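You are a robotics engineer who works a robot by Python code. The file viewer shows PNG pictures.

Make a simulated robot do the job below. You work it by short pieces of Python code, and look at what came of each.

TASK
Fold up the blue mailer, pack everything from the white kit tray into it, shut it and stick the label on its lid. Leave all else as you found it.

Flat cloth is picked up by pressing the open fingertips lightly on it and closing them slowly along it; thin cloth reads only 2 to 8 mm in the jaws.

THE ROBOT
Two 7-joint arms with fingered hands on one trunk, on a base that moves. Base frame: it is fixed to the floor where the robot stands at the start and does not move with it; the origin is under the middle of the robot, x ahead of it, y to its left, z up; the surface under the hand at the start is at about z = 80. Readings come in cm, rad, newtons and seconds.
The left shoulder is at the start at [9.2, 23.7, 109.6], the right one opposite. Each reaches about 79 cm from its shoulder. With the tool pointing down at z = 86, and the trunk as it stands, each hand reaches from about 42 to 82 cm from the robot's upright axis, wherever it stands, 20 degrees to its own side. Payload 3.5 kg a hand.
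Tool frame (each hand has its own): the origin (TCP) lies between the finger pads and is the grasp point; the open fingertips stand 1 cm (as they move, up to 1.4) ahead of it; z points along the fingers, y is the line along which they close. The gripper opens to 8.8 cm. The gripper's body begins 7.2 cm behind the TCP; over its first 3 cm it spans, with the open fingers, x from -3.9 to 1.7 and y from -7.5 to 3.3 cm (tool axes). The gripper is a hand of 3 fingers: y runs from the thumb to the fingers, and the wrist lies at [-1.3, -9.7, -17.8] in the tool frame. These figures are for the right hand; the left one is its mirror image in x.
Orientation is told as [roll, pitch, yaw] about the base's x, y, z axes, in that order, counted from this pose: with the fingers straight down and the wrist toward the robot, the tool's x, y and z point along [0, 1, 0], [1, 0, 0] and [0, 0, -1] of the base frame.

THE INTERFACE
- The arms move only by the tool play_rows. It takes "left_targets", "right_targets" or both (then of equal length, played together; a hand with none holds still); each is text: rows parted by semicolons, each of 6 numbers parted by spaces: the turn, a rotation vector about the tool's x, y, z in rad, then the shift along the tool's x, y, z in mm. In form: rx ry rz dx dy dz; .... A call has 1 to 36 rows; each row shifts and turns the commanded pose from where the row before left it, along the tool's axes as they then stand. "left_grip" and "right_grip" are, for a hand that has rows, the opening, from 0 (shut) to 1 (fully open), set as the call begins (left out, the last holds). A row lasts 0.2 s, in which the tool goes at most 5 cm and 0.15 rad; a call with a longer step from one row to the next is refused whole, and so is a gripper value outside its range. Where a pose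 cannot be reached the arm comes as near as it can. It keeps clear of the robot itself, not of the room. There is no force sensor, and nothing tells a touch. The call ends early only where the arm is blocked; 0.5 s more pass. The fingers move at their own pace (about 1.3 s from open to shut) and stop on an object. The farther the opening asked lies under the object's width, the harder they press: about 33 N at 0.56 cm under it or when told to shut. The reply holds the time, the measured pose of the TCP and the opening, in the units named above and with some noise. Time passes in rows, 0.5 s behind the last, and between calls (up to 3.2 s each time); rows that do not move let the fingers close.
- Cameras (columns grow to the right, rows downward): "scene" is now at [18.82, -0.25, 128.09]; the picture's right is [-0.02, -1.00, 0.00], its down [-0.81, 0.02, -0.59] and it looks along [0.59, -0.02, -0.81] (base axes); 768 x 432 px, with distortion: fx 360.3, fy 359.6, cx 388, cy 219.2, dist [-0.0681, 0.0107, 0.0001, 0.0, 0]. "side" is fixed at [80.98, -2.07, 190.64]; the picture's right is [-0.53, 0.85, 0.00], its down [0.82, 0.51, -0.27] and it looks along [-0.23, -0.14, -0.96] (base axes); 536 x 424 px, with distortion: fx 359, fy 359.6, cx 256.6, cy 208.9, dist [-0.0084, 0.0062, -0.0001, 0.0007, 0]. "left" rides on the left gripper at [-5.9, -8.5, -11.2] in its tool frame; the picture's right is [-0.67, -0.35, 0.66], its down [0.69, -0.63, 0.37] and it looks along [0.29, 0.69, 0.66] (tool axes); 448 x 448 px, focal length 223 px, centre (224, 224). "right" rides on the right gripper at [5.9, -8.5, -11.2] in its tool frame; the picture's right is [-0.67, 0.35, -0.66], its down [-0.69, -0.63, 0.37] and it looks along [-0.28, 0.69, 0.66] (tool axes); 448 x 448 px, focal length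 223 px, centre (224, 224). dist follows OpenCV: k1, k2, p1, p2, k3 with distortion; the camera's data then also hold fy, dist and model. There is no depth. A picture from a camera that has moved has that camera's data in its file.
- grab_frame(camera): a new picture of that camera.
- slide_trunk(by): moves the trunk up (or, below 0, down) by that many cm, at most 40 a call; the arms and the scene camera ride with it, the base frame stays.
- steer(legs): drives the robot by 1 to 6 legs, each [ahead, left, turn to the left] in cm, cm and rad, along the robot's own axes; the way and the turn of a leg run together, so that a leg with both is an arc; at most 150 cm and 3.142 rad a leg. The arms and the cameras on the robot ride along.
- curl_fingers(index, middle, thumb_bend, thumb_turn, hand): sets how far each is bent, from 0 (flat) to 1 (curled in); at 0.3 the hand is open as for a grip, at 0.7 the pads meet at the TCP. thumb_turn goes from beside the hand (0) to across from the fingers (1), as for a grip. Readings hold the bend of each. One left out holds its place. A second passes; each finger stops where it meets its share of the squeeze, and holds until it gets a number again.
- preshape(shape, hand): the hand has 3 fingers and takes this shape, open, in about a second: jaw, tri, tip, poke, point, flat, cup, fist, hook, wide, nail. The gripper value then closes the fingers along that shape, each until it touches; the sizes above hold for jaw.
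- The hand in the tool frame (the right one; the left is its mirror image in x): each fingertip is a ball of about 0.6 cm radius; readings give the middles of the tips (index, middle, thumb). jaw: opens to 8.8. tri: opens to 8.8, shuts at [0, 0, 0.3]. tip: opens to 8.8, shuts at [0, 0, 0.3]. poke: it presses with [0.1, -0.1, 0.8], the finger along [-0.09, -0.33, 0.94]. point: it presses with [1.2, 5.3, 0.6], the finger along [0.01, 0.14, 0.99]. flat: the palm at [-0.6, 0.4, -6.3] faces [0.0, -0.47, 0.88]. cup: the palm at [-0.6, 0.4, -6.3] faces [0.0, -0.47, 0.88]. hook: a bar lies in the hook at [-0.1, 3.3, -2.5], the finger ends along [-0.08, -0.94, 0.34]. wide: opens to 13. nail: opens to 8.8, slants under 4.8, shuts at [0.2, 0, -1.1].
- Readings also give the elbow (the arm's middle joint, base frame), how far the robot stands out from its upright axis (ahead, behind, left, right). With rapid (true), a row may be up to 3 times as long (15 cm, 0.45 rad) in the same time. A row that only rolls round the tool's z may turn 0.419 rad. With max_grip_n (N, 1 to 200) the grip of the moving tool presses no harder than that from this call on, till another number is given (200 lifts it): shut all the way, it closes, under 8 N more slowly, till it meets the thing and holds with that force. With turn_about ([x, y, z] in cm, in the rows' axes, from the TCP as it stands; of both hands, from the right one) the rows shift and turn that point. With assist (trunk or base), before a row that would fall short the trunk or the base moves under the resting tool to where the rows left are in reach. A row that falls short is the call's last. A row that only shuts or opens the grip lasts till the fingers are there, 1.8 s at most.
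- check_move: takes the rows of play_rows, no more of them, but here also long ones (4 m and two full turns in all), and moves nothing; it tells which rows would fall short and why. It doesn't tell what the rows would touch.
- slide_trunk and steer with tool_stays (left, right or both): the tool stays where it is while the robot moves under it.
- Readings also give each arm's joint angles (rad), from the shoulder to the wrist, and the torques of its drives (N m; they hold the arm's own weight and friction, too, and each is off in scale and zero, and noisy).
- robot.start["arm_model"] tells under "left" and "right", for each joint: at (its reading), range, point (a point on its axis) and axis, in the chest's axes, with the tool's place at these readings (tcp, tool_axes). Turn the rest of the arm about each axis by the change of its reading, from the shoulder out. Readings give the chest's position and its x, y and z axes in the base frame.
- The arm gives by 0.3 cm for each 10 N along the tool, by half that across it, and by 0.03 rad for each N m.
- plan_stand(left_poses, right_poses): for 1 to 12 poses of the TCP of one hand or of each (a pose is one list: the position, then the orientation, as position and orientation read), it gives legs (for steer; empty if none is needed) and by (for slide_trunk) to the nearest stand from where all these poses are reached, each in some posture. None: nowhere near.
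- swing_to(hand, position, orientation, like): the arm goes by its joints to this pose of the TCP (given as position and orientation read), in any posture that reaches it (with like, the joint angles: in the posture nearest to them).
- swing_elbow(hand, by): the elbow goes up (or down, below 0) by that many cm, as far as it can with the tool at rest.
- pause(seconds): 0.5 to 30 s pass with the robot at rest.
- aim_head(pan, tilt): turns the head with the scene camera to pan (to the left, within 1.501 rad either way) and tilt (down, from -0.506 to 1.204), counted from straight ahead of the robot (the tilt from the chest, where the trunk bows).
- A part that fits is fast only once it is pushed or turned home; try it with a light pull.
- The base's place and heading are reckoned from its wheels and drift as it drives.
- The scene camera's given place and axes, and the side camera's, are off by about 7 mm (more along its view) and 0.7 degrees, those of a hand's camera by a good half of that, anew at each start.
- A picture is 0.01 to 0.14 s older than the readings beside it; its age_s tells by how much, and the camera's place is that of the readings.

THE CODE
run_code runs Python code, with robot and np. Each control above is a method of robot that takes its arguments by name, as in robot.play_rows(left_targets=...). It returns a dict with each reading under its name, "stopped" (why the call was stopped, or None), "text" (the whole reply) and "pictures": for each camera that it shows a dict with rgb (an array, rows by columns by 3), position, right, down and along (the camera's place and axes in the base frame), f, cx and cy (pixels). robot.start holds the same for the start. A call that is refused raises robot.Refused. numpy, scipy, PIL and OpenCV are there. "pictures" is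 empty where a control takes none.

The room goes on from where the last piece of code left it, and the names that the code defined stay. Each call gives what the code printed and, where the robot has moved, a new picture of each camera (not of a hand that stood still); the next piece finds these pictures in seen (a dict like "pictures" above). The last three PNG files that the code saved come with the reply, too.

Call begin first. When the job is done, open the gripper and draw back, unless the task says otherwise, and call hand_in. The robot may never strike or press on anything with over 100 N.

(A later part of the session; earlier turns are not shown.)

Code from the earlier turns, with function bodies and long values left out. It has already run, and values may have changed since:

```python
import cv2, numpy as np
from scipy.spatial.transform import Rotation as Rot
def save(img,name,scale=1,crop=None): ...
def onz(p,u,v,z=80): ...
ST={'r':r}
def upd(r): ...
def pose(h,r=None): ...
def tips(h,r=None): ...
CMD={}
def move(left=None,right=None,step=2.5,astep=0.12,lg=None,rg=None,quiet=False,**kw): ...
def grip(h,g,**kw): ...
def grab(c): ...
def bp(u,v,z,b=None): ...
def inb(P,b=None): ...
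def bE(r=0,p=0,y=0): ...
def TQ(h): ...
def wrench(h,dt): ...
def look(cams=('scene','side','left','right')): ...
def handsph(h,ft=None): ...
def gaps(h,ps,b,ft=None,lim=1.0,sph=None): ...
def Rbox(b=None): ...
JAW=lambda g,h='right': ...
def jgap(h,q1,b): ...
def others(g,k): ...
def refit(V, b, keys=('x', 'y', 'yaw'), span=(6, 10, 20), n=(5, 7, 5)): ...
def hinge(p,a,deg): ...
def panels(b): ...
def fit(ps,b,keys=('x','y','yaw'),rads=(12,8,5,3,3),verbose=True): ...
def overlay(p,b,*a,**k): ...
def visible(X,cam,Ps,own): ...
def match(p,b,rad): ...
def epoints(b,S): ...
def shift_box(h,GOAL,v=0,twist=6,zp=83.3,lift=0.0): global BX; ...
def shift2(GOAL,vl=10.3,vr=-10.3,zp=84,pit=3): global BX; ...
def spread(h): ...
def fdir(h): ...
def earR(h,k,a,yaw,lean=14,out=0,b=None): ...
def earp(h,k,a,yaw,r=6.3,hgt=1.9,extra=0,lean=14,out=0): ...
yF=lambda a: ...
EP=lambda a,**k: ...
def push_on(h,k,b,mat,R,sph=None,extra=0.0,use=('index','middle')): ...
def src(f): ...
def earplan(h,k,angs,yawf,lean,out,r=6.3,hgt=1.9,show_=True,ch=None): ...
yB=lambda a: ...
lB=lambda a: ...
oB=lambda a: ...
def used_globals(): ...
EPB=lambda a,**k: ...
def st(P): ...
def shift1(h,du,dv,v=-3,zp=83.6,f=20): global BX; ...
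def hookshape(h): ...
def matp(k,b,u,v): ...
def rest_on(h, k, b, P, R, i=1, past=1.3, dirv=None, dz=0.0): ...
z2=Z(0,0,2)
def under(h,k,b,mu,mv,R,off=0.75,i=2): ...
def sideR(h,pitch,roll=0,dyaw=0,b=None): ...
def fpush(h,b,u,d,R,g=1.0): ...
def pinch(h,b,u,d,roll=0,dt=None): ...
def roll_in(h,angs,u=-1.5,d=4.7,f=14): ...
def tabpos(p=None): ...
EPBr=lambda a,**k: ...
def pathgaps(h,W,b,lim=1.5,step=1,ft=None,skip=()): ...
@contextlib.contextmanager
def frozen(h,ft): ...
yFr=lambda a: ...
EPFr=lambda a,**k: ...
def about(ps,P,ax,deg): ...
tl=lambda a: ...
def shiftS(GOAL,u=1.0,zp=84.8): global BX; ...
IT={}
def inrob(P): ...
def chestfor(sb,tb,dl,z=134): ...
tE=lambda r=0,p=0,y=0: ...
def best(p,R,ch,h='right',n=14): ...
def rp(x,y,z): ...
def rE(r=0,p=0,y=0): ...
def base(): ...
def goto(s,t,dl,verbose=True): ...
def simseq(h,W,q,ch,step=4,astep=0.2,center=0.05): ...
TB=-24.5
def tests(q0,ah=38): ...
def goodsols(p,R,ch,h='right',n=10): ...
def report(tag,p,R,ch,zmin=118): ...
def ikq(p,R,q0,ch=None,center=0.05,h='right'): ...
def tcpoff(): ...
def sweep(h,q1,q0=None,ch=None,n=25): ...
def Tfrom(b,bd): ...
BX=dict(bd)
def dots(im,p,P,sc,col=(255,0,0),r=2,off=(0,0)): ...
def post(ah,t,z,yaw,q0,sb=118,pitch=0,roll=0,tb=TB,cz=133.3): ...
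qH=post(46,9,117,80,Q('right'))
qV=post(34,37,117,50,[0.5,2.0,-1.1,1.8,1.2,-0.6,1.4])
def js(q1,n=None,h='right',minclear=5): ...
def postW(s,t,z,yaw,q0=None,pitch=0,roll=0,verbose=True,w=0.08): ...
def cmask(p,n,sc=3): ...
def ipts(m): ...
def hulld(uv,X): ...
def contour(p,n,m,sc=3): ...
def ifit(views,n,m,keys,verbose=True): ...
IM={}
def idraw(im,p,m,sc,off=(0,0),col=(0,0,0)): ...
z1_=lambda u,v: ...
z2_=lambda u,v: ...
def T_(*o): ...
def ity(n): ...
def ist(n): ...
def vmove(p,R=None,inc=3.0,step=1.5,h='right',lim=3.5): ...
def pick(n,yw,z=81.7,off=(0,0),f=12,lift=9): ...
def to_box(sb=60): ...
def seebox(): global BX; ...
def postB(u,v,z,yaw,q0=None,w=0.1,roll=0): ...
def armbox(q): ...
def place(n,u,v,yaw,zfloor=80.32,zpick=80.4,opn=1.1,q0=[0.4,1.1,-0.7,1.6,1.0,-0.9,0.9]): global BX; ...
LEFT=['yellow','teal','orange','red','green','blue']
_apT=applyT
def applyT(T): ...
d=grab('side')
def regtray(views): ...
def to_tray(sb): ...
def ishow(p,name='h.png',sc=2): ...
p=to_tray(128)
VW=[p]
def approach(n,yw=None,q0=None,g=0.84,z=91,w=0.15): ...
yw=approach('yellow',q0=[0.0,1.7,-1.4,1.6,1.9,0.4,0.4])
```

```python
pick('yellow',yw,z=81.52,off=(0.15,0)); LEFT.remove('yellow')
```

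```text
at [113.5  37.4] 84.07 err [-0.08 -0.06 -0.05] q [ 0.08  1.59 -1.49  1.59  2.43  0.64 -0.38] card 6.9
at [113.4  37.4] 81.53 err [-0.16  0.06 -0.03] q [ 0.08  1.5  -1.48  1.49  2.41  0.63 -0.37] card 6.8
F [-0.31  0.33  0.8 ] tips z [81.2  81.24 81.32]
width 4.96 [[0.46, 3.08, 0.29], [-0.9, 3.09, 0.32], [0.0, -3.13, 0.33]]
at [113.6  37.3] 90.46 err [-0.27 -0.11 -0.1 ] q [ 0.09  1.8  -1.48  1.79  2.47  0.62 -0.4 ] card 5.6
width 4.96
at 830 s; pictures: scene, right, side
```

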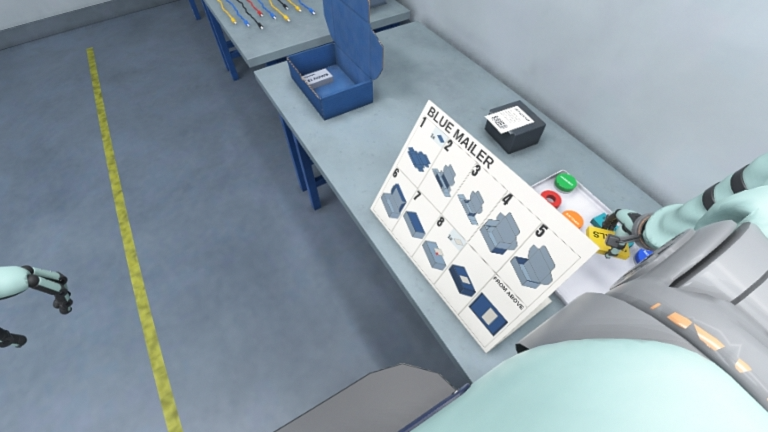

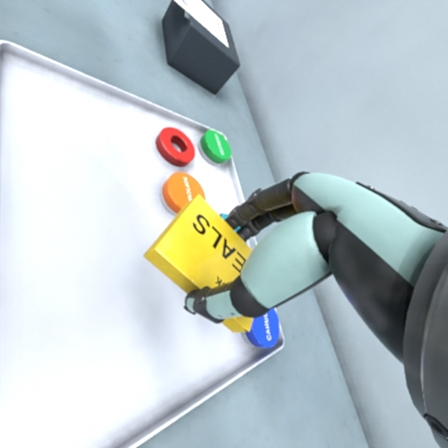

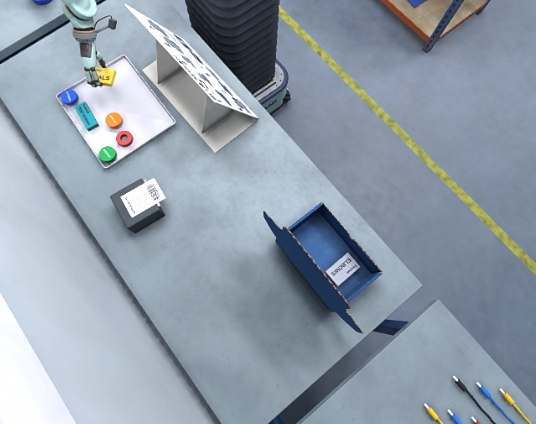

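```python
V=to_box(56)
p=place('yellow',-2.6,-1.7,90,zpick=80.45,opn=1.0)
```

```text
sweep s,t,z [107.  24.  90.] [126.  46. 127.] card 5.1 box 66.5
at [111.5  42. ] 104.14 q [ 0.07  2.16 -1.41  1.8   1.66  0.35  0.47] card 12.2
sweep s,t,z [ 90.  23. 103.] [126.  46. 139.] card 12.6 box 51.6
at [93.9 35.8] 115.92 q [ 0.62  2.13 -1.09  1.84  1.57 -0.71  1.2 ] card 18.4
base [ 95.2  -25.32  90.4 ]
sweep s,t,z [ 44.  -2. 111.] [ 74.  41. 139.] card 16.4 box 13.1
at [48.7  8.1] 116.0 q [ 0.69  1.35 -0.56  2.06  1.47 -1.61  1.48] card 18.3
base [ 55.92 -25.51  90.29]
{'x': 55.34, 'y': 10.88, 'yaw': -16.46, 'F': 87.86, 'z': 80.3, 'B': 90.07, 'Sl': 90.0, 'Sr': 90.0, 'L': -1.42, 'EFl': 90.0, 'EFr': 90.0, 'EBl': 90.0, 'EBr': 90.0, 'Il': 180.0, 'Ir': 180.0} n [228, 78] med 0.8
box [23.3 17.5] base [ 55.16 -24.81  89.34] w 4.89
[-0.38  1.14 -0.2   2.1   0.74 -0.87  0.91] mg 0.41 card 13.9 [60.5 25.9] 120.0
arm-lid 4.578863304422029
sweep s,t,z [ 4. -1. 92.] [ 40.  21. 139.] card 13.9 box 4.5
at [25.3 14.9] 92.86 q [-0.38  1.13 -0.2   2.1   0.73 -0.87  0.91] card 13.5
{'x': 55.31, 'y': 10.83, 'yaw': -16.35, 'F': 87.86, 'z': 80.3, 'B': 90.07, 'Sl': 90.0, 'Sr': 90.0, 'L': -1.42, 'EFl': 90.0, 'EFr': 90.0, 'EBl': 90.0, 'EBr': 90.0, 'Il': 180.0, 'Ir': 180.0} n [212, 48] med 0.65
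at [25.  14.8] 83.94 err [-0.05  0.08  0.03] q [-0.28  0.95 -0.36  1.82  0.57 -0.69  0.76] card 10.0
at [25.1 14.9] 81.63 err [-0.05 -0.01  0.  ] q [-0.27  0.9  -0.38  1.74  0.54 -0.63  0.73] card 9.4
z 0.21999999999999886 F [ 0.2 -0.5  2.2]
z 0.1599999999999966 F [-1.  -0.6  1.9]
z 0.13000000000000966 F [ 0.3 -0.2  2.5]
z 0.21000000000000796 F [-0.2 -1.7  6.6]
at [24.9 14.9] 92.42 err [-0.01  0.2   0.21] q [-0.36  1.12 -0.22  2.08  0.74 -0.87  0.89] card 13.3
at 856 s; pictures: scene, right, left, side, h.png
```

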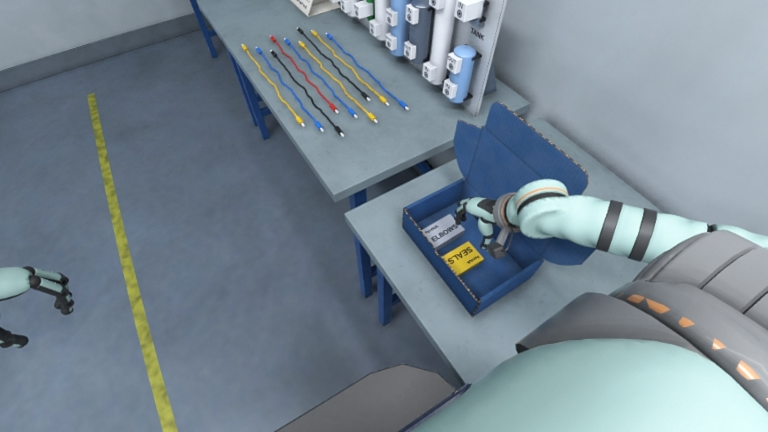

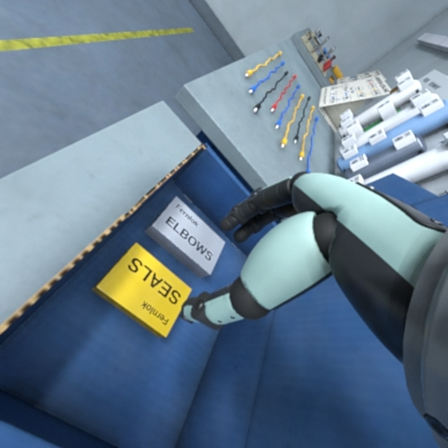

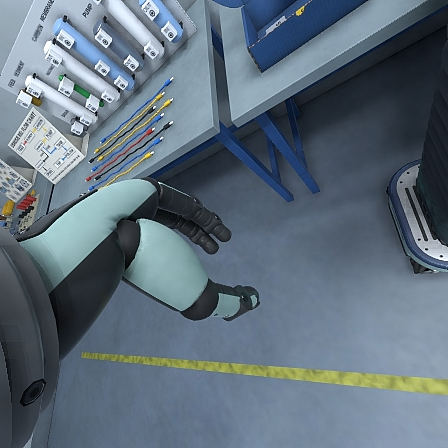

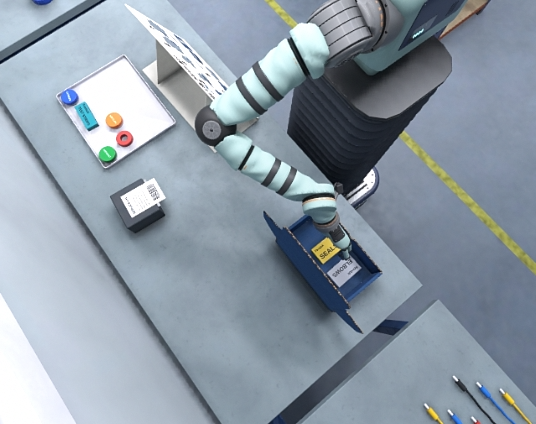

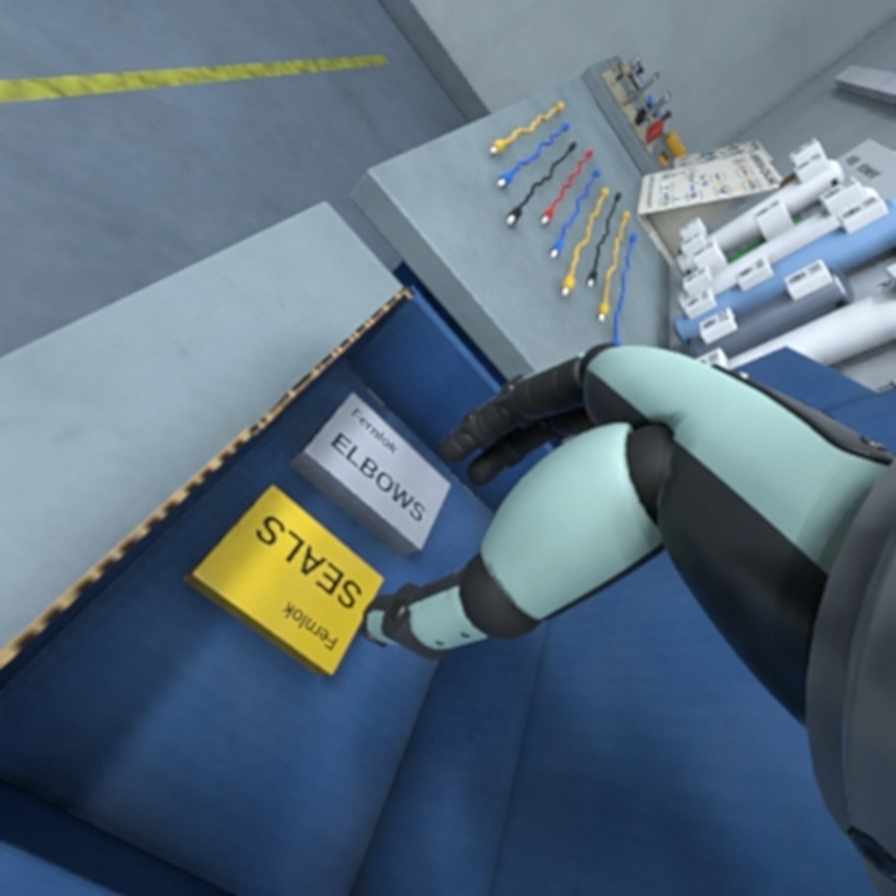

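```python
print(inb([*[ifit([p],'yellow',dict(IM['yellow'],x=bp(-2.6,-1.7,0)[0],y=bp(-2.6,-1.7,0)[1],yaw=BX['yaw']),('x','y','yaw'))[k] for k in 'xy'],0]))
p=to_tray(122); VW=[p]
yw=approach('teal',q0=[-0.1,1.6,-1.1,1.4,0.6,-0.5,2.3],g=0.6,z=90); print(yw)
```

```text
yellow {'x': 52.71, 'y': 10.06, 'yaw': -15.96, 'L': 7.96, 'W': 5.44, 'h': 1.35, 'gz': 81.54} [24.8 15.2] views 1 med 0.43
yellow {'x': 52.71, 'y': 10.06, 'yaw': -15.96, 'L': 7.96, 'W': 5.44, 'h': 1.35, 'gz': 81.54} [24.8 15.2] views 1 med 0.43
[-2.27 -1.47  0.  ]
sweep s,t,z [ 4. -1. 92.] [ 40.  21. 139.] card 13.3 box 4.4
at [9.3 9.3] 116.02 q [ 0.69  1.35 -0.54  2.06  1.47 -1.61  1.47] card 30.3
base [ 96.25 -25.52  90.14]
sweep s,t,z [ 45.  -2. 112.] [ 75.  40. 139.] card 15.3 box 14.2
at [61.6 35.9] 116.22 q [ 0.6   2.12 -1.09  1.84  1.56 -0.71  1.21] card 21.4
base [121.33 -24.99  90.02]
sweep s,t,z [ 83.  24. 102.] [122.  49. 139.] card 14.3 box 44.9
at [108.5  45.1] 102.95 q [ 0.07  2.09 -1.54  1.67  1.42  0.5   0.63] card 14.5
reg n 5 shift [0.71 1.15] yaw 1.12 res 0.46
base [121.21 -25.69  88.9 ]
teal {'x': 62.62, 'y': -81.01, 'yaw': -111.03, 'L': 9.88, 'W': 3.74, 'h': 1.8} [110.9  49.6] views 1 med 0.12
[-0.09  1.63 -1.11  1.33  0.93 -0.59  2.43] mg 0.58 card 12.7 [121.   28.4] 132.0
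[-0.02  1.33 -1.12  0.98  0.88 -0.54  2.32] mg 0.68 card 8.3 [120.4  26.8] 124.0
sweep s,t,z [102.  32.  89.] [124.  55. 126.] card 12.7 box 61.6
at [110.8  49.9] 89.92 q [-0.1   1.62 -1.08  1.31  0.95 -0.6   2.39] card 12.8
teal {'x': 62.73, 'y': -81.13, 'yaw': -111.7, 'L': 9.88, 'W': 3.74, 'h': 1.8} [111.   49.8] views 2 med 0.91
teal {'x': 62.75, 'y': -81.19, 'yaw': -111.27, 'L': 9.88, 'W': 3.74, 'h': 1.8} [111.   49.8] views 1 med 0.88
-6.65486104615934
at 875 s; pictures: scene, right, left, side, h.png
```

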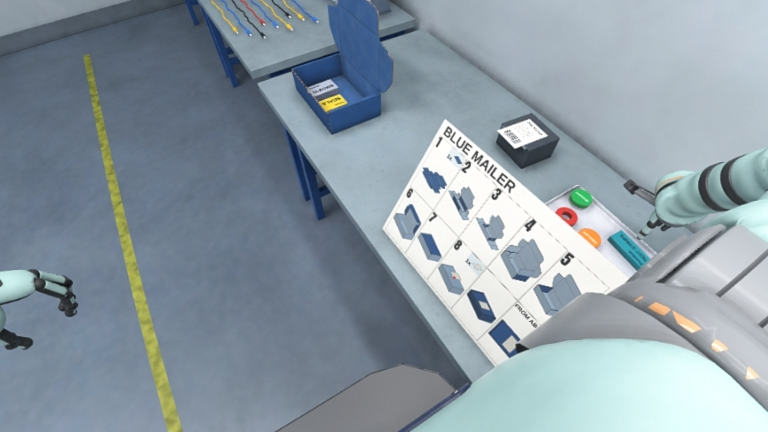

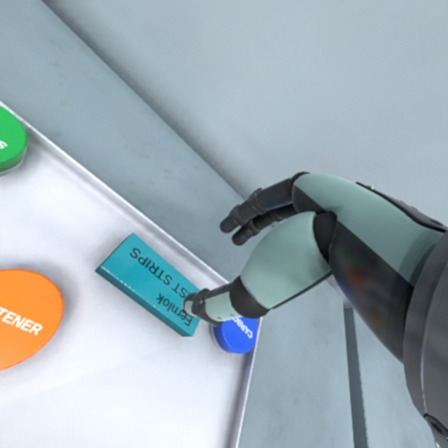

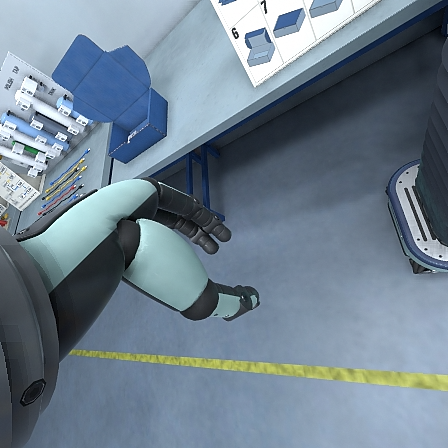

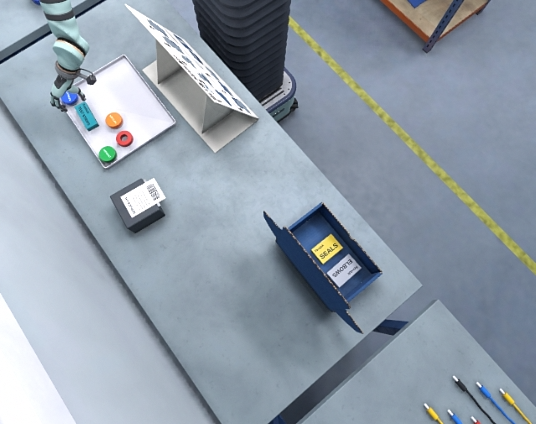

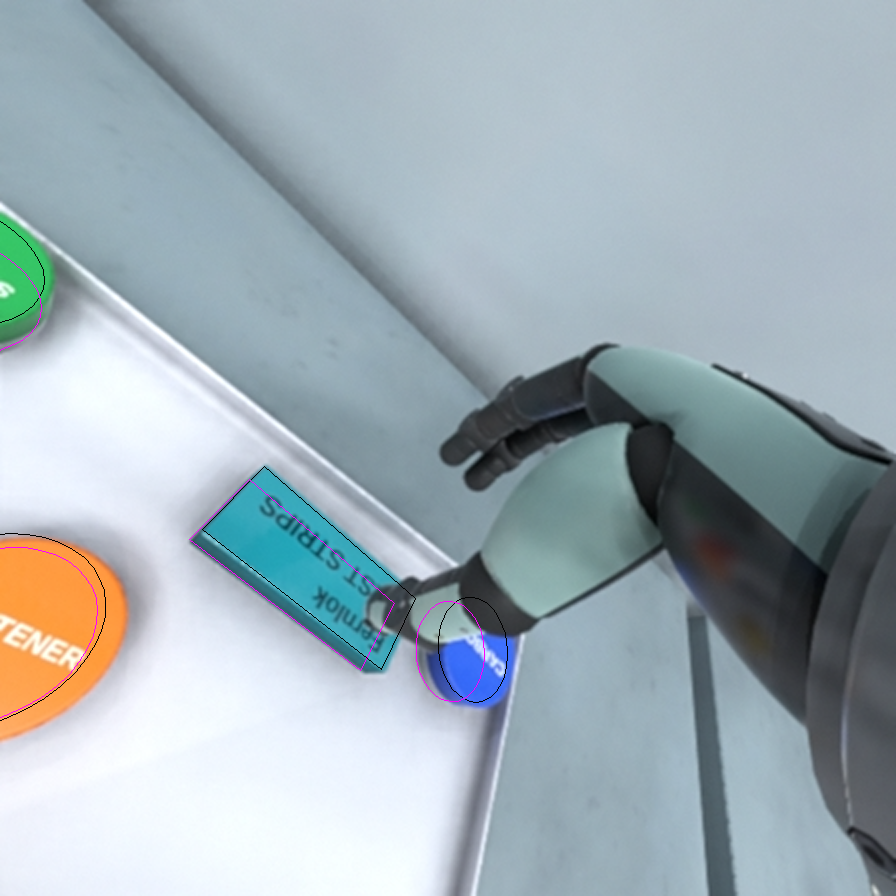

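```python
p=grab('right'); R=tE(0,0,yw); c0=np.array([IM['teal']['x'],IM['teal']['y'],0])
loc=lambda X:(R.T@(X-c0))[:2].round(2)
for zr in (82.0,82.3): print(zr,'rim',[loc(onz(p,*z2(*uv),zr)) for uv in ((100,288),(250,408),(380,511))])
print('teal top',[loc(onz(p,*z2(*uv),82.15)) for uv in ((265,467),(201,527),(381,670),(360,550))])
print(ST['r']['right_fingertips'])
N,C_,r_=handsph('right'); print([(c[1:].round(1),round(r,2)) for n,c,r in zip(N,C_,r_) if n.startswith('middle')][-6:])
```

```text
82.0 rim [array([14.47,  3.11]), array([7.21, 3.69]), array([-0.86,  4.38])]
82.3 rim [array([14.34,  2.92]), array([7.19, 3.49]), array([-0.76,  4.18])]
teal top [array([4.89, 1.85]), array([ 5.03, -1.85]), array([-4.93, -1.92]), array([-1.02,  1.85])]
[[0.49, 3.19, 0.34], [-0.89, 3.25, 0.25], [0.04, -3.3, 0.29]]
[(array([ 4.6, -2.4]), 0.63), (array([ 4.4, -1.6]), 0.62), (array([ 4.2, -0.7]), 0.6), (array([ 3.9, -0.4]), 0.58), (array([ 3.6, -0.1]), 0.57), (array([3.2, 0.2]), 0.55)]
at 875 s; pictures: none, as the robot has not moved
```

```python
P=c0+[0,0,82.08]+R@[-0.3,-0.35,0]
vmove(P+[0,0,2.0],R); e=P+[0,0,2.0]-pose('right')[0]; t0=TQ('right')
vmove(P+e*[1,1,0.8],R,step=0.6); print('F',wrench('right',TQ('right')-t0),'tips',[loc(t_) for t_ in tips('right')],tips('right')[:,2])
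grip('right',0.0,max_grip_n=8); upd(robot.pause(seconds=0.5)); print('width',ST['r']['right_gripper_width'])
vmove(CMD['right'][0]+R@[0,-1.8,0],step=0.6); print('width',ST['r']['right_gripper_width'])
grip('right',0.62,max_grip_n=200); upd(robot.pause(seconds=0.4))
c1=c0+R@[0,-2.15,0]; IM['teal'].update(x=c1[0],y=c1[1]); p=grab('right'); ishow(p)
```

```text
at [111.3  49.4] 84.17 err [-0.   -0.04  0.09] q [-0.08  1.43 -1.07  1.13  0.85 -0.59  2.4 ] card 9.5
at [110.9  49.2] 82.09 err [-0.05  0.32  0.08] q [-0.05  1.35 -1.07  1.03  0.85 -0.57  2.36] card 8.3
F [-1.76 -0.42  2.72] tips [array([0.51, 2.66]), array([-0.87,  2.72]), array([ 0.05, -3.83])] [81.76 81.84 81.8 ]
width 3.36
at [110.9  47.7] 82.11 err [0.1  0.05 0.1 ] q [-0.08  1.37 -1.04  1.13  0.79 -0.64  2.47] card 7.7
width 3.35
Traceback (most recent call last):
  File "code189", line 6, in <module>
    grip('right',0.62,max_grip_n=200); upd(robot.pause(seconds=0.4))
                                           ~~~~~~~~~~~^^^^^^^^^^^^^
Refused: 0.4 is not a number from 0.5 to 30
at 882 s; pictures: scene, right, side
```

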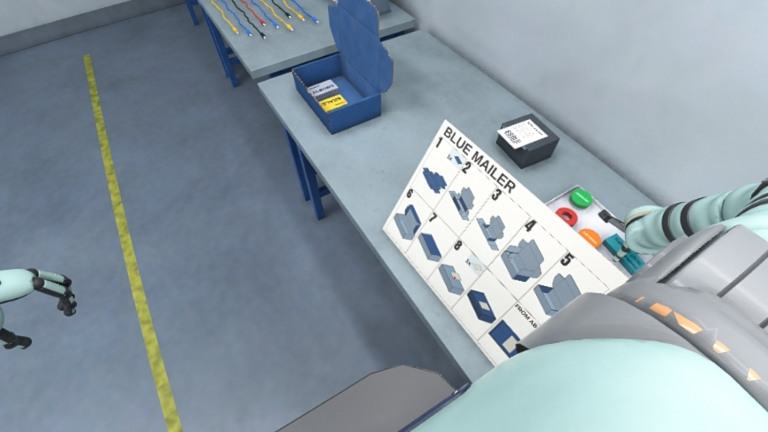

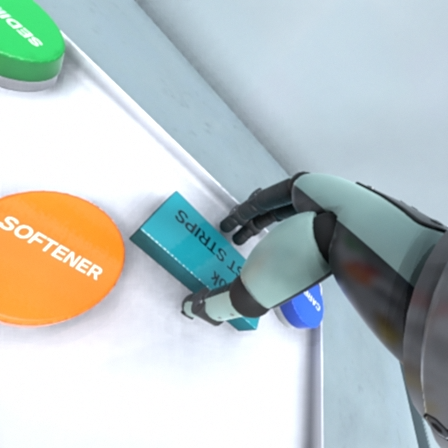

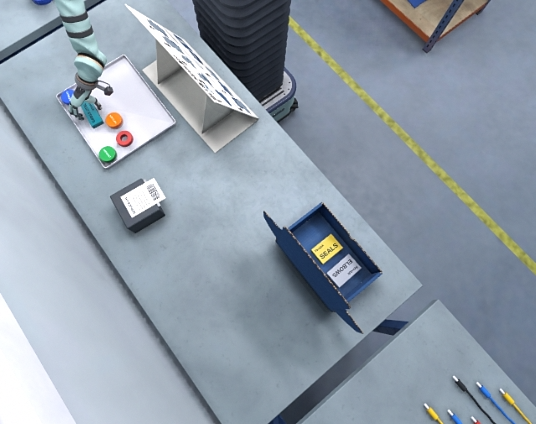

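```python
p=grab('right'); Pc=[onz(p,*uv,82.15) for uv in ((177,191),(139,228),(256,329))]; print([loc(x) for x in Pc])
c1=(Pc[0]+Pc[2])/2; print(loc(c1),loc(pose('right')[0]))
P=np.array([c1[0],c1[1],81.6])+R@[0.15,0,0]; e=CMD['right'][0]-pose('right')[0]; t0=TQ('right')
vmove(P+e,R,step=0.4); print('F',wrench('right',TQ('right')-t0),'tips',[loc(t_) for t_ in tips('right')],tips('right')[:,2])
grip('right',0.0,max_grip_n=12); upd(robot.pause(seconds=0.5)); print('width',ST['r']['right_gripper_width'])
IM['teal']['gz']=pose('right')[0][2]
vmove(CMD['right'][0]+[0,0,9],step=1.2); print('width',ST['r']['right_gripper_width']); LEFT.remove('teal')
```

```text
[array([4.89, 0.02]), array([ 5.01, -4.01]), array([-5.13, -3.95])]
[-0.12 -1.97] [-0.18 -2.08]
at [110.8  47.7] 81.54 err [-0.06  0.01  0.05] q [-0.07  1.35 -1.05  1.1   0.79 -0.63  2.44] card 7.5
F [-1.39  0.14  1.49] tips [array([0.35, 1.19]), array([-1.04,  1.24]), array([ 0. , -5.5])] [81.12 81.19 81.3 ]
width 3.41
at [110.7  47.9] 90.52 err [0.18 0.05 0.03] q [-0.18  1.66 -1.    1.44  0.87 -0.67  2.54] card 11.3
width 3.31
at 888 s; pictures: scene, right, side
```

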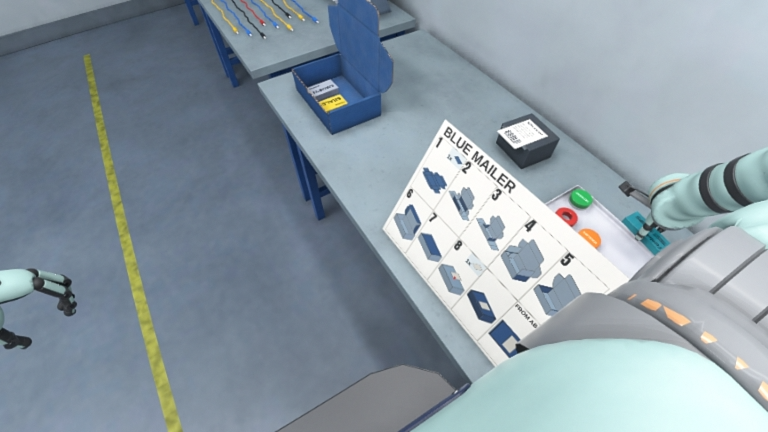

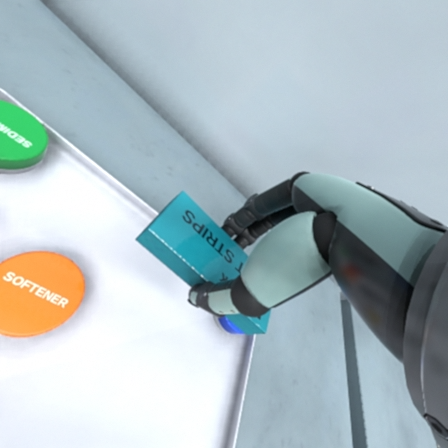

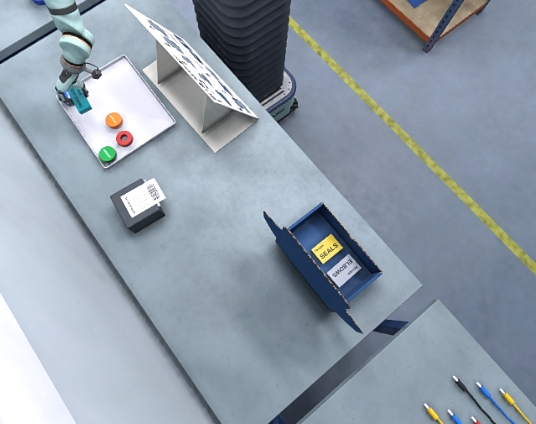

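```python
def to_box(sb=60):
    s_,t_=st(pose('right')[0])
    js(postW(s_-2,max(t_-2,42),104,50,[0.1,1.9,-1.35,1.65,1.4,0.0,0.9],verbose=False,w=0.2),minclear=4)
    js(qV); goto(95,TB-0.5,90); js(qH); goto(sb,TB-1.5,90)
    return seebox()
V=to_box(59)
p=place('teal',-2.0,6.1,90,zfloor=82.45,zpick=80.42,opn=1.2)
```

```text
sweep s,t,z [102.  32.  90.] [122.  52. 127.] card 11.3 box 60.9
at [108.6  45.9] 104.05 q [ 0.01  2.11 -1.45  1.65  1.44  0.41  0.74] card 15.4
sweep s,t,z [ 85.  23. 103.] [123.  50. 140.] card 15.0 box 47.4
at [88.  36.3] 116.8 q [ 0.6   2.12 -1.07  1.84  1.57 -0.72  1.2 ] card 19.4
base [ 94.91 -25.5   90.74]
sweep s,t,z [ 44.  -2. 112.] [ 73.  40. 140.] card 17.6 box 14.2
at [48.1  7.6] 116.72 q [ 0.7   1.36 -0.56  2.06  1.47 -1.6   1.48] card 19.0
base [ 57.3  -25.97  89.99]
{'x': 54.11, 'y': 12.24, 'yaw': -15.18, 'F': 87.86, 'z': 80.3, 'B': 90.07, 'Sl': 90.0, 'Sr': 90.0, 'L': -1.42, 'EFl': 90.0, 'EFr': 90.0, 'EBl': 90.0, 'EBr': 90.0, 'Il': 180.0, 'Ir': 180.0} n [223, 84] med 0.76
box [23.7 17.6] base [ 57.85 -25.73  89.81] w 3.24
[ 0.03  1.2  -0.42  1.86  0.94 -0.89  0.88] mg 0.65 card 19.3 [53.5 26.1] 121.0
arm-lid 2.756730569706882
sweep s,t,z [ 7. -2. 94.] [ 33.  22. 140.] card 19.3 box 2.8
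at [17.8 15.6] 94.96 q [ 0.03  1.2  -0.42  1.86  0.94 -0.89  0.89] card 19.1
{'x': 54.05, 'y': 12.2, 'yaw': -14.93, 'F': 87.86, 'z': 80.3, 'B': 90.07, 'Sl': 90.0, 'Sr': 90.0, 'L': -1.42, 'EFl': 90.0, 'EFr': 90.0, 'EBl': 90.0, 'EBr': 90.0, 'Il': 180.0, 'Ir': 180.0} n [197, 20] med 0.63
at [17.6 15.5] 86.1 err [0.01 0.06 0.03] q [ 0.06  1.   -0.52  1.6   0.78 -0.7   0.73] card 16.4
at [17.8 15.6] 83.82 err [ 0.09 -0.1   0.03] q [ 0.07  0.96 -0.55  1.52  0.75 -0.64  0.69] card 16.1
z 0.2499999999999858 F [ 1.1  1.9 -1.4]
z 0.04999999999999716 F [ 0.9  1.3 -1.2]
z 0.009999999999990905 F [0.7 2.3 0.5]
z 0.10999999999999943 F [1.2 0.4 3.9]
at [17.8 15.5] 94.45 err [-0.04 -0.05  0.08] q [ 0.03  1.19 -0.43  1.85  0.93 -0.87  0.86] card 18.8
at 918 s; pictures: scene, right, left, side, h.png
```

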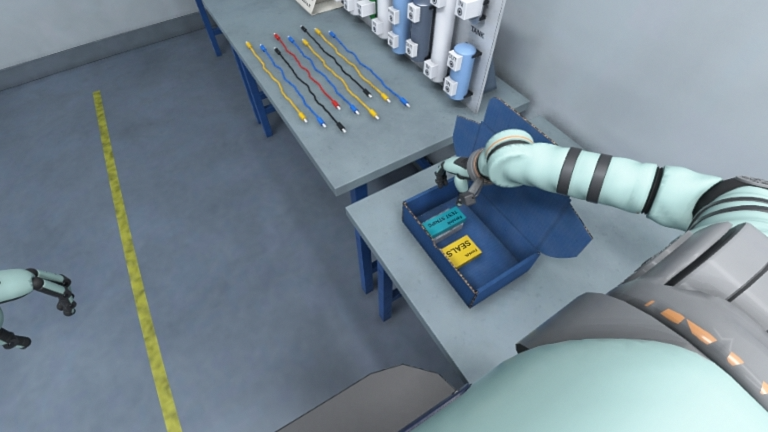

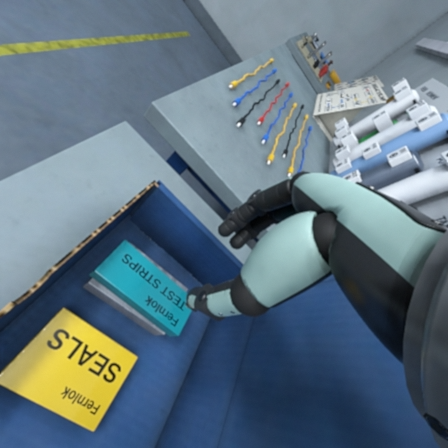

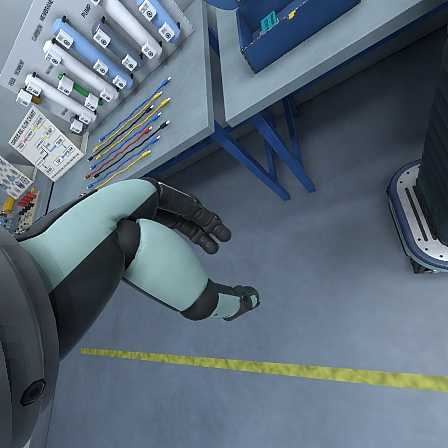

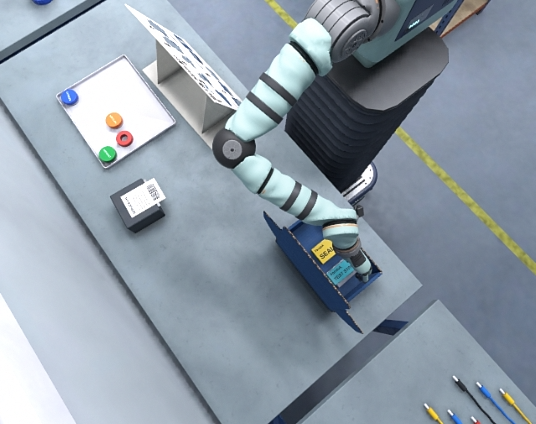

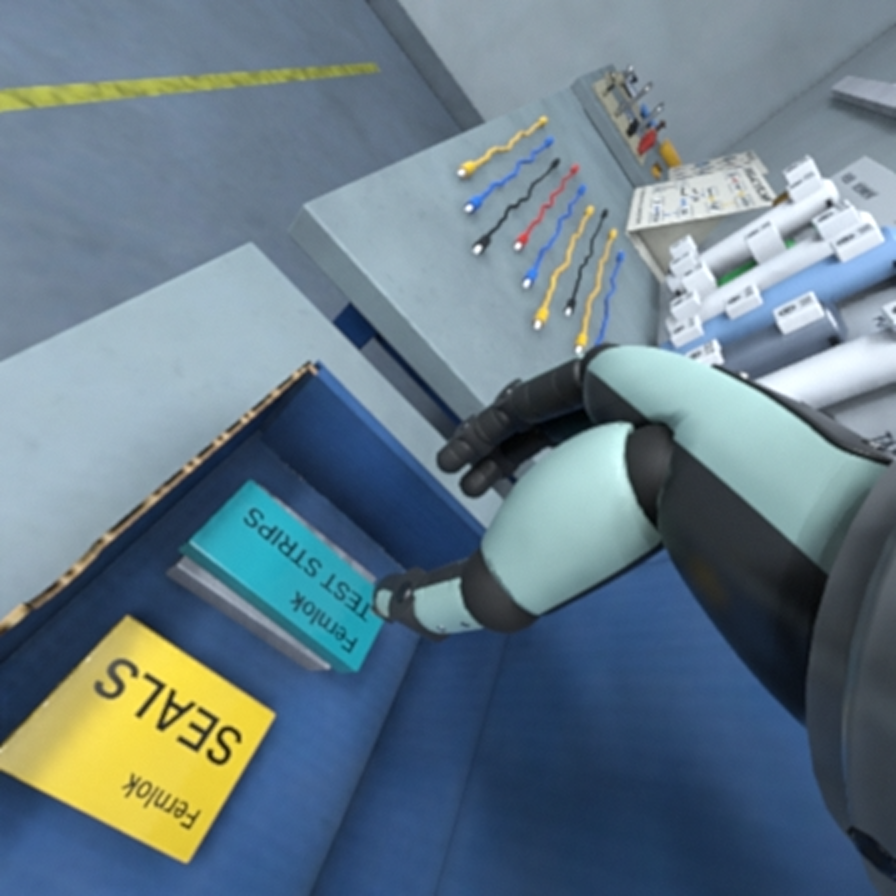

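```python
p=to_tray(121); VW=[p]
yw=approach('orange',yw=45,q0=[0.1,1.6,-1.4,1.4,1.5,0.4,0.7],g=0.8,z=90.5)
pick('orange',45,z=81.75,off=(0.2,0)); LEFT.remove('orange')
```

```text
sweep s,t,z [ 7. -2. 94.] [ 33.  22. 140.] card 18.8 box 2.6
at [11.5  8.3] 116.55 q [ 0.67  1.35 -0.53  2.06  1.46 -1.61  1.46] card 29.2
base [ 95.52 -25.56  90.72]
sweep s,t,z [ 44.  -2. 112.] [ 75.  40. 140.] card 16.9 box 14.4
at [60.6 35.8] 117.22 q [ 0.58  2.13 -1.06  1.85  1.57 -0.71  1.21] card 22.4
base [121.37 -24.71  90.15]
sweep s,t,z [ 83.  24. 102.] [122.  49. 141.] card 14.6 box 46.2
at [108.   45.1] 102.62 q [ 0.21  2.08 -1.64  1.69  1.48  0.44  0.56] card 14.2
reg n 4 shift [0.88 1.05] yaw 1.57 res 0.37
base [120.6  -25.79  88.58]
orange {'x': 59.29, 'y': -70.09, 'r': 2.6, 'h': 1.95} [103.1  43.1] views 1 med 0.39
[ 0.58  1.68 -1.97  1.48  2.28  0.43 -0.05] mg 0.58 card 10.9 [116.3  28.3] 135.0
[ 0.43  1.37 -1.94  1.15  2.15  0.48  0.17] mg 0.63 card 7.7 [114.2  27.1] 126.0
sweep s,t,z [99. 30. 90.] [123.  49. 126.] card 10.7 box 60.0
at [103.2  43. ] 90.77 q [ 0.52  1.67 -1.91  1.47  2.28  0.43 -0.05] card 11.1
orange {'x': 59.4, 'y': -70.25, 'r': 2.6, 'h': 1.95} [103.2  43.2] views 2 med 0.82
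orange {'x': 59.44, 'y': -70.34, 'r': 2.6, 'h': 1.95} [103.3  43.3] views 1 med 0.33
at [103.   43.2] 84.3 err [ 0.12  0.08 -0.05] q [ 0.41  1.45 -1.85  1.22  2.19  0.45  0.09] card 9.1
at [103.   43.3] 81.65 err [ 0.31  0.13 -0.14] q [ 0.36  1.36 -1.83  1.11  2.14  0.45  0.15] card 7.8
F [-0.16  0.28  0.81] tips z [81.28 81.28 81.34]
width 4.73 [[0.58, 2.88, 0.24], [-1.01, 2.72, 0.32], [0.0, -3.32, 0.25]]
at [103.1  43.1] 90.74 err [ 0.07  0.12 -0.05] q [ 0.5   1.67 -1.88  1.48  2.29  0.43 -0.07] card 11.0
width 4.66
at 944 s; pictures: scene, right, left, side, h.png
```

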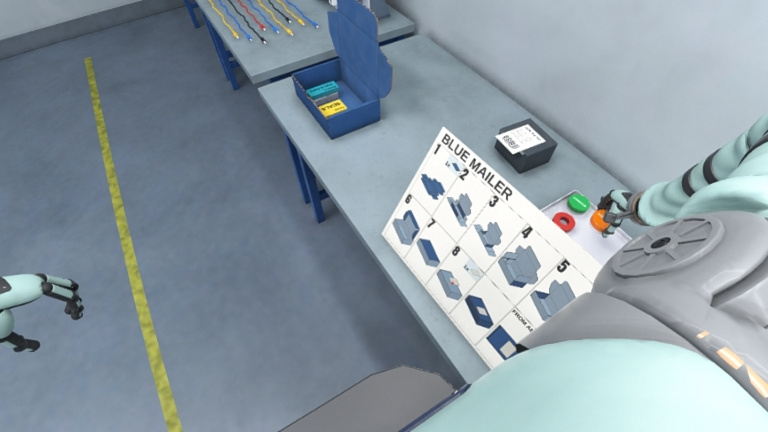

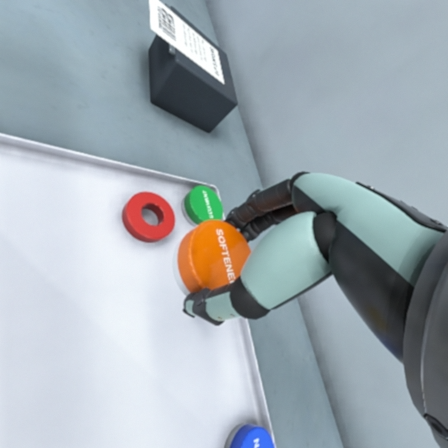

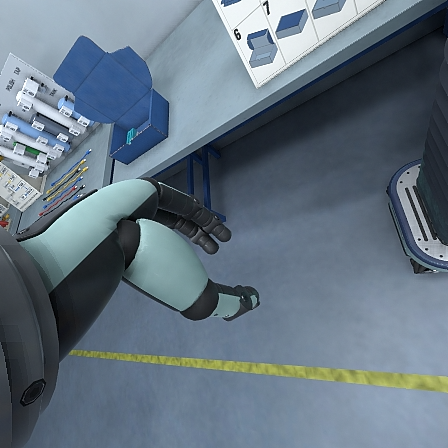

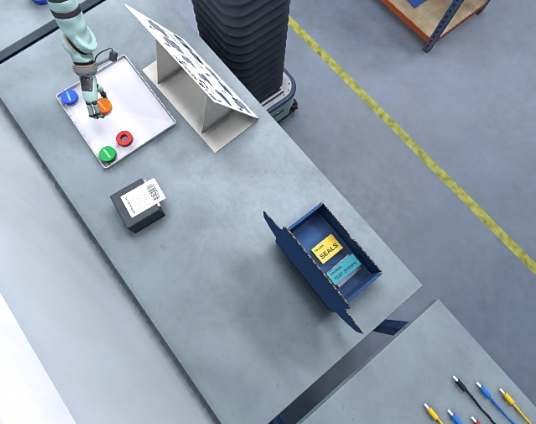

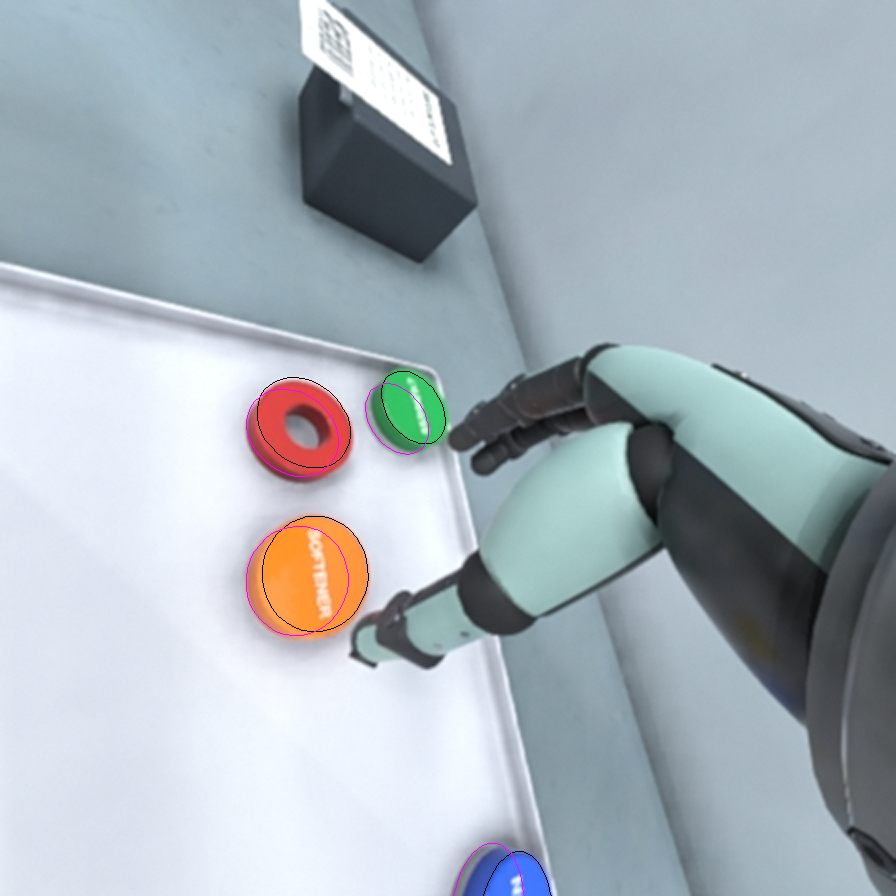

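```python
V=to_box(66)
for u_,v_,y_ in ((4.6,-5.8,65),(4.8,-5.8,70),(4.4,-6.3,60),(-2.5,-7.6,30),(-2.0,-7.6,40),(4.8,1.2,68)):
    print(u_,v_,y_,{k:v for k,v in gaps('right',(bp(u_,v_,81.6),bE(0,0,y_)),BX,JAW(0.66),lim=1.0).items() if not k.endswith(('floor','table'))})
qa=postB(4.6,-5.8,93,65,[0.4,1.1,-0.7,1.6,1.0,-0.9,0.9]); print(armbox(qa)); qb=postB(4.6,-5.8,81.6,65,qa,w=0.5); print(armbox(qb))
```

```text
sweep s,t,z [97. 29. 90.] [117.  48. 127.] card 10.5 box 57.8
at [100.9  41.9] 103.86 q [-0.06  2.06 -1.14  1.76  2.42  0.22 -0.15] card 12.2
sweep s,t,z [ 84.  24. 103.] [115.  46. 141.] card 12.6 box 46.6
at [87.8 36.6] 117.97 q [ 0.6   2.13 -1.08  1.85  1.57 -0.7   1.2 ] card 20.3
base [ 95.33 -25.41  90.41]
sweep s,t,z [ 44.  -1. 113.] [ 74.  40. 141.] card 17.3 box 14.6
at [48.5  8.3] 117.65 q [ 0.69  1.35 -0.55  2.06  1.47 -1.61  1.48] card 19.8
base [ 64.88 -25.86  90.3 ]
{'x': 52.47, 'y': 13.7, 'yaw': -13.64, 'F': 87.86, 'z': 80.3, 'B': 90.07, 'Sl': 90.0, 'Sr': 90.0, 'L': -1.42, 'EFl': 90.0, 'EFr': 90.0, 'EBl': 90.0, 'EBr': 90.0, 'Il': 180.0, 'Ir': 180.0} n [230, 101] med 0.71
box [23.7 17.6] base [ 65.5  -25.51  90.28] w 4.58
4.6 -5.8 65 {'middle/B': 0.1, 'middletip/B': 0.8, 'middle/L': 0.8, 'palm/L': 0.8}
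4.8 -5.8 70 {'middle/B': 0.3, 'middletip/B': 0.9, 'palm/B': 0.9, 'middle/L': 0.9, 'palm/L': 0.7, 'flange/L': 0.8, 'flange/Wr': 0.8, 'wrist/Wr': 0.7}
4.4 -6.3 60 {'middle/B': -0.0, 'middletip/B': 0.8, 'middle/L': 0.8, 'palm/L': 0.9}
-2.5 -7.6 30 {}
-2.0 -7.6 40 {}
4.8 1.2 68 {'middle/B': 0.1, 'middletip/B': 0.8, 'palm/B': 0.9, 'middle/L': 0.8, 'palm/L': 0.6, 'flange/L': 1.0, 'wrist/L': 1.0}
[ 0.01  1.39 -0.67  1.87  0.6  -0.89  1.68] mg 0.64 card 18.9 [61.4 28.1] 127.0
0.9181020836978302
[ 0.1   1.11 -0.85  1.49  0.31 -0.7   1.7 ] mg 1.02 card 13.2 [59.6 24.7] 119.0
0.5373971901353576
at 959 s; pictures: scene, right, left, side
```

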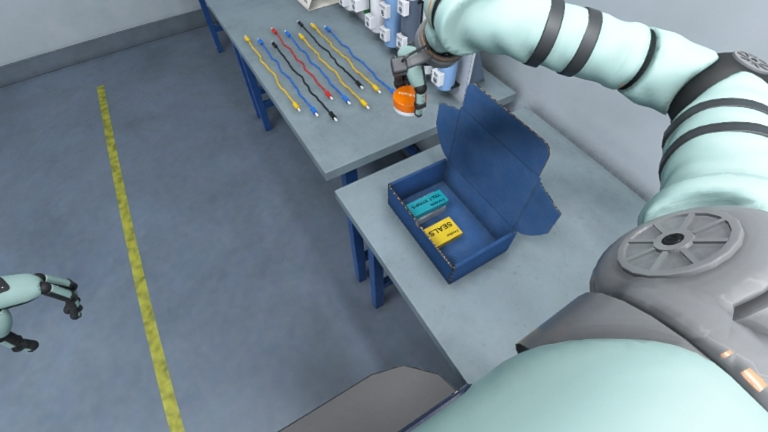

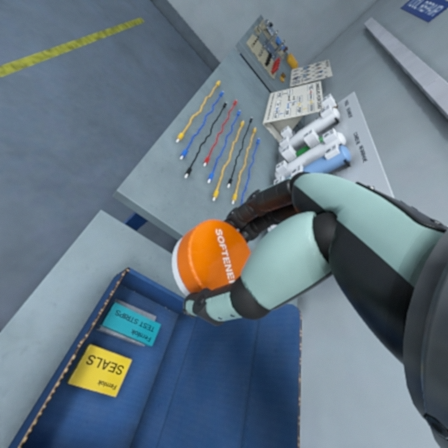

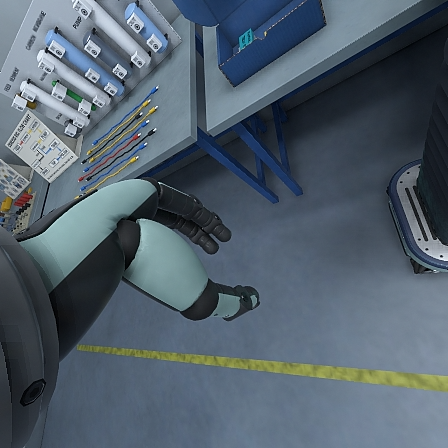

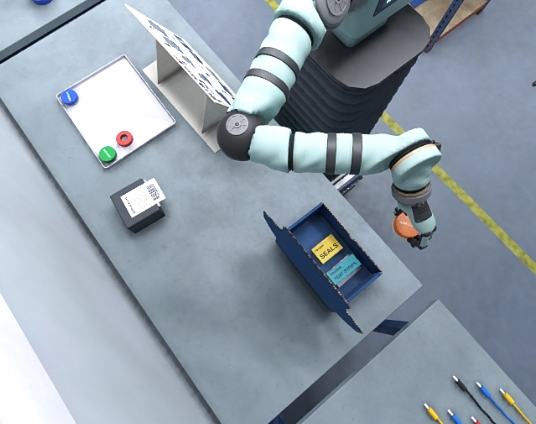

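```python
def place(n,u,v,yaw,zfloor=80.32,zpick=80.4,opn=1.1,q0=[0.4,1.1,-0.7,1.6,1.0,-0.9,0.9],roll=0,back=1.5):
    global BX
    z=IM[n]['gz']-zpick+zfloor
    qa=postB(u-back,v,max(z+8,92.5),yaw,q0,roll=roll); print('arm-lid',armbox(qa)); js(qa,minclear=1.2)
    V=look(); BX=fit([V[0],V[3]],BX,('x','y','yaw'),(8,5,3))
    R=bE(0,0,yaw)@Rot.from_euler('y',roll,degrees=True).as_matrix(); P=bp(u,v,z)
    vmove(bp(u-0.4,v,z+5),R,inc=4)
    vmove(P+[0,0,2.6],R,inc=4); e=P+[0,0,2.6]-pose('right')[0]; t0=TQ('right')
    vmove(P+e+[0,0,0.45],R,step=0.8); F0=wrench('right',TQ('right')-t0)
    for i in range(7):
        F=wrench('right',TQ('right')-t0); print('z %.2f'%(pose('right')[0][2]-z),'F',F.round(1),end='; ')
        if F[2]>4 or pose('right')[0][2]<z-0.2: break
        move(right=[CMD['right'][0]-[0,0,0.13]],quiet=True)
    wd=ST['r']['right_gripper_width']; grip('right',min(1,(wd+opn)/8.8),max_grip_n=200); upd(robot.pause(seconds=0.5))
    vmove(CMD['right'][0]+[0,0,3],inc=5.6); vmove(CMD['right'][0]+Rbox()@[-back,0,92.5-z-3],inc=5.6)
    p=grab('right'); save(p,'h.png',2); return p
p=place('orange',4.05,-6.1,65,opn=1.2)
```

```text
[ 0.02  1.35 -0.68  1.91  0.57 -0.96  1.73] mg 0.60 card 18.0 [61.3 27.8] 126.0
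arm-lid 2.97591963391696
sweep s,t,z [14. -2. 92.] [ 45.  23. 141.] card 18.0 box 2.7
at [30.2 20.2] 92.46 q [-0.02  1.32 -0.63  1.9   0.57 -0.97  1.7 ] card 16.9
{'x': 52.52, 'y': 13.71, 'yaw': -13.56, 'F': 87.86, 'z': 80.3, 'B': 90.07, 'Sl': 90.0, 'Sr': 90.0, 'L': -1.42, 'EFl': 90.0, 'EFr': 90.0, 'EBl': 90.0, 'EBr': 90.0, 'Il': 180.0, 'Ir': 180.0} n [224, 36] med 0.61
at [29.7 21.2] 86.51 err [-0.04  0.11 -0.05] q [ 0.01  1.17 -0.68  1.69  0.45 -0.85  1.62] card 13.4
at [29.9 21.6] 84.32 err [-0.06 -0.02  0.16] q [ 0.01  1.11 -0.69  1.6   0.4  -0.79  1.59] card 12.1
at [29.8 21.6] 81.84 err [-0.11  0.02 -0.01] q [ 0.03  1.07 -0.71  1.54  0.37 -0.75  1.58] card 10.7
z 0.28 F [-1.6 -2.1  3.1]; z 0.25 F [-0.6 -0.7  1.5]; z 0.07 F [-0.4 -1.4  2.8]; z 0.02 F [1.4 0.9 2.9]; z -0.02 F [-0.3 -2.   6.7]; at [29.9 21.5] 84.32 err [-0.15 -0.02 -0.01] q [ 0.01  1.13 -0.68  1.63  0.42 -0.81  1.59] card 12.0
at [29.7 19.9] 92.28 err [-0.2   0.12  0.01] q [-0.01  1.32 -0.62  1.91  0.61 -0.99  1.68] card 16.5
at 972 s; pictures: scene, right, side, h.png
```

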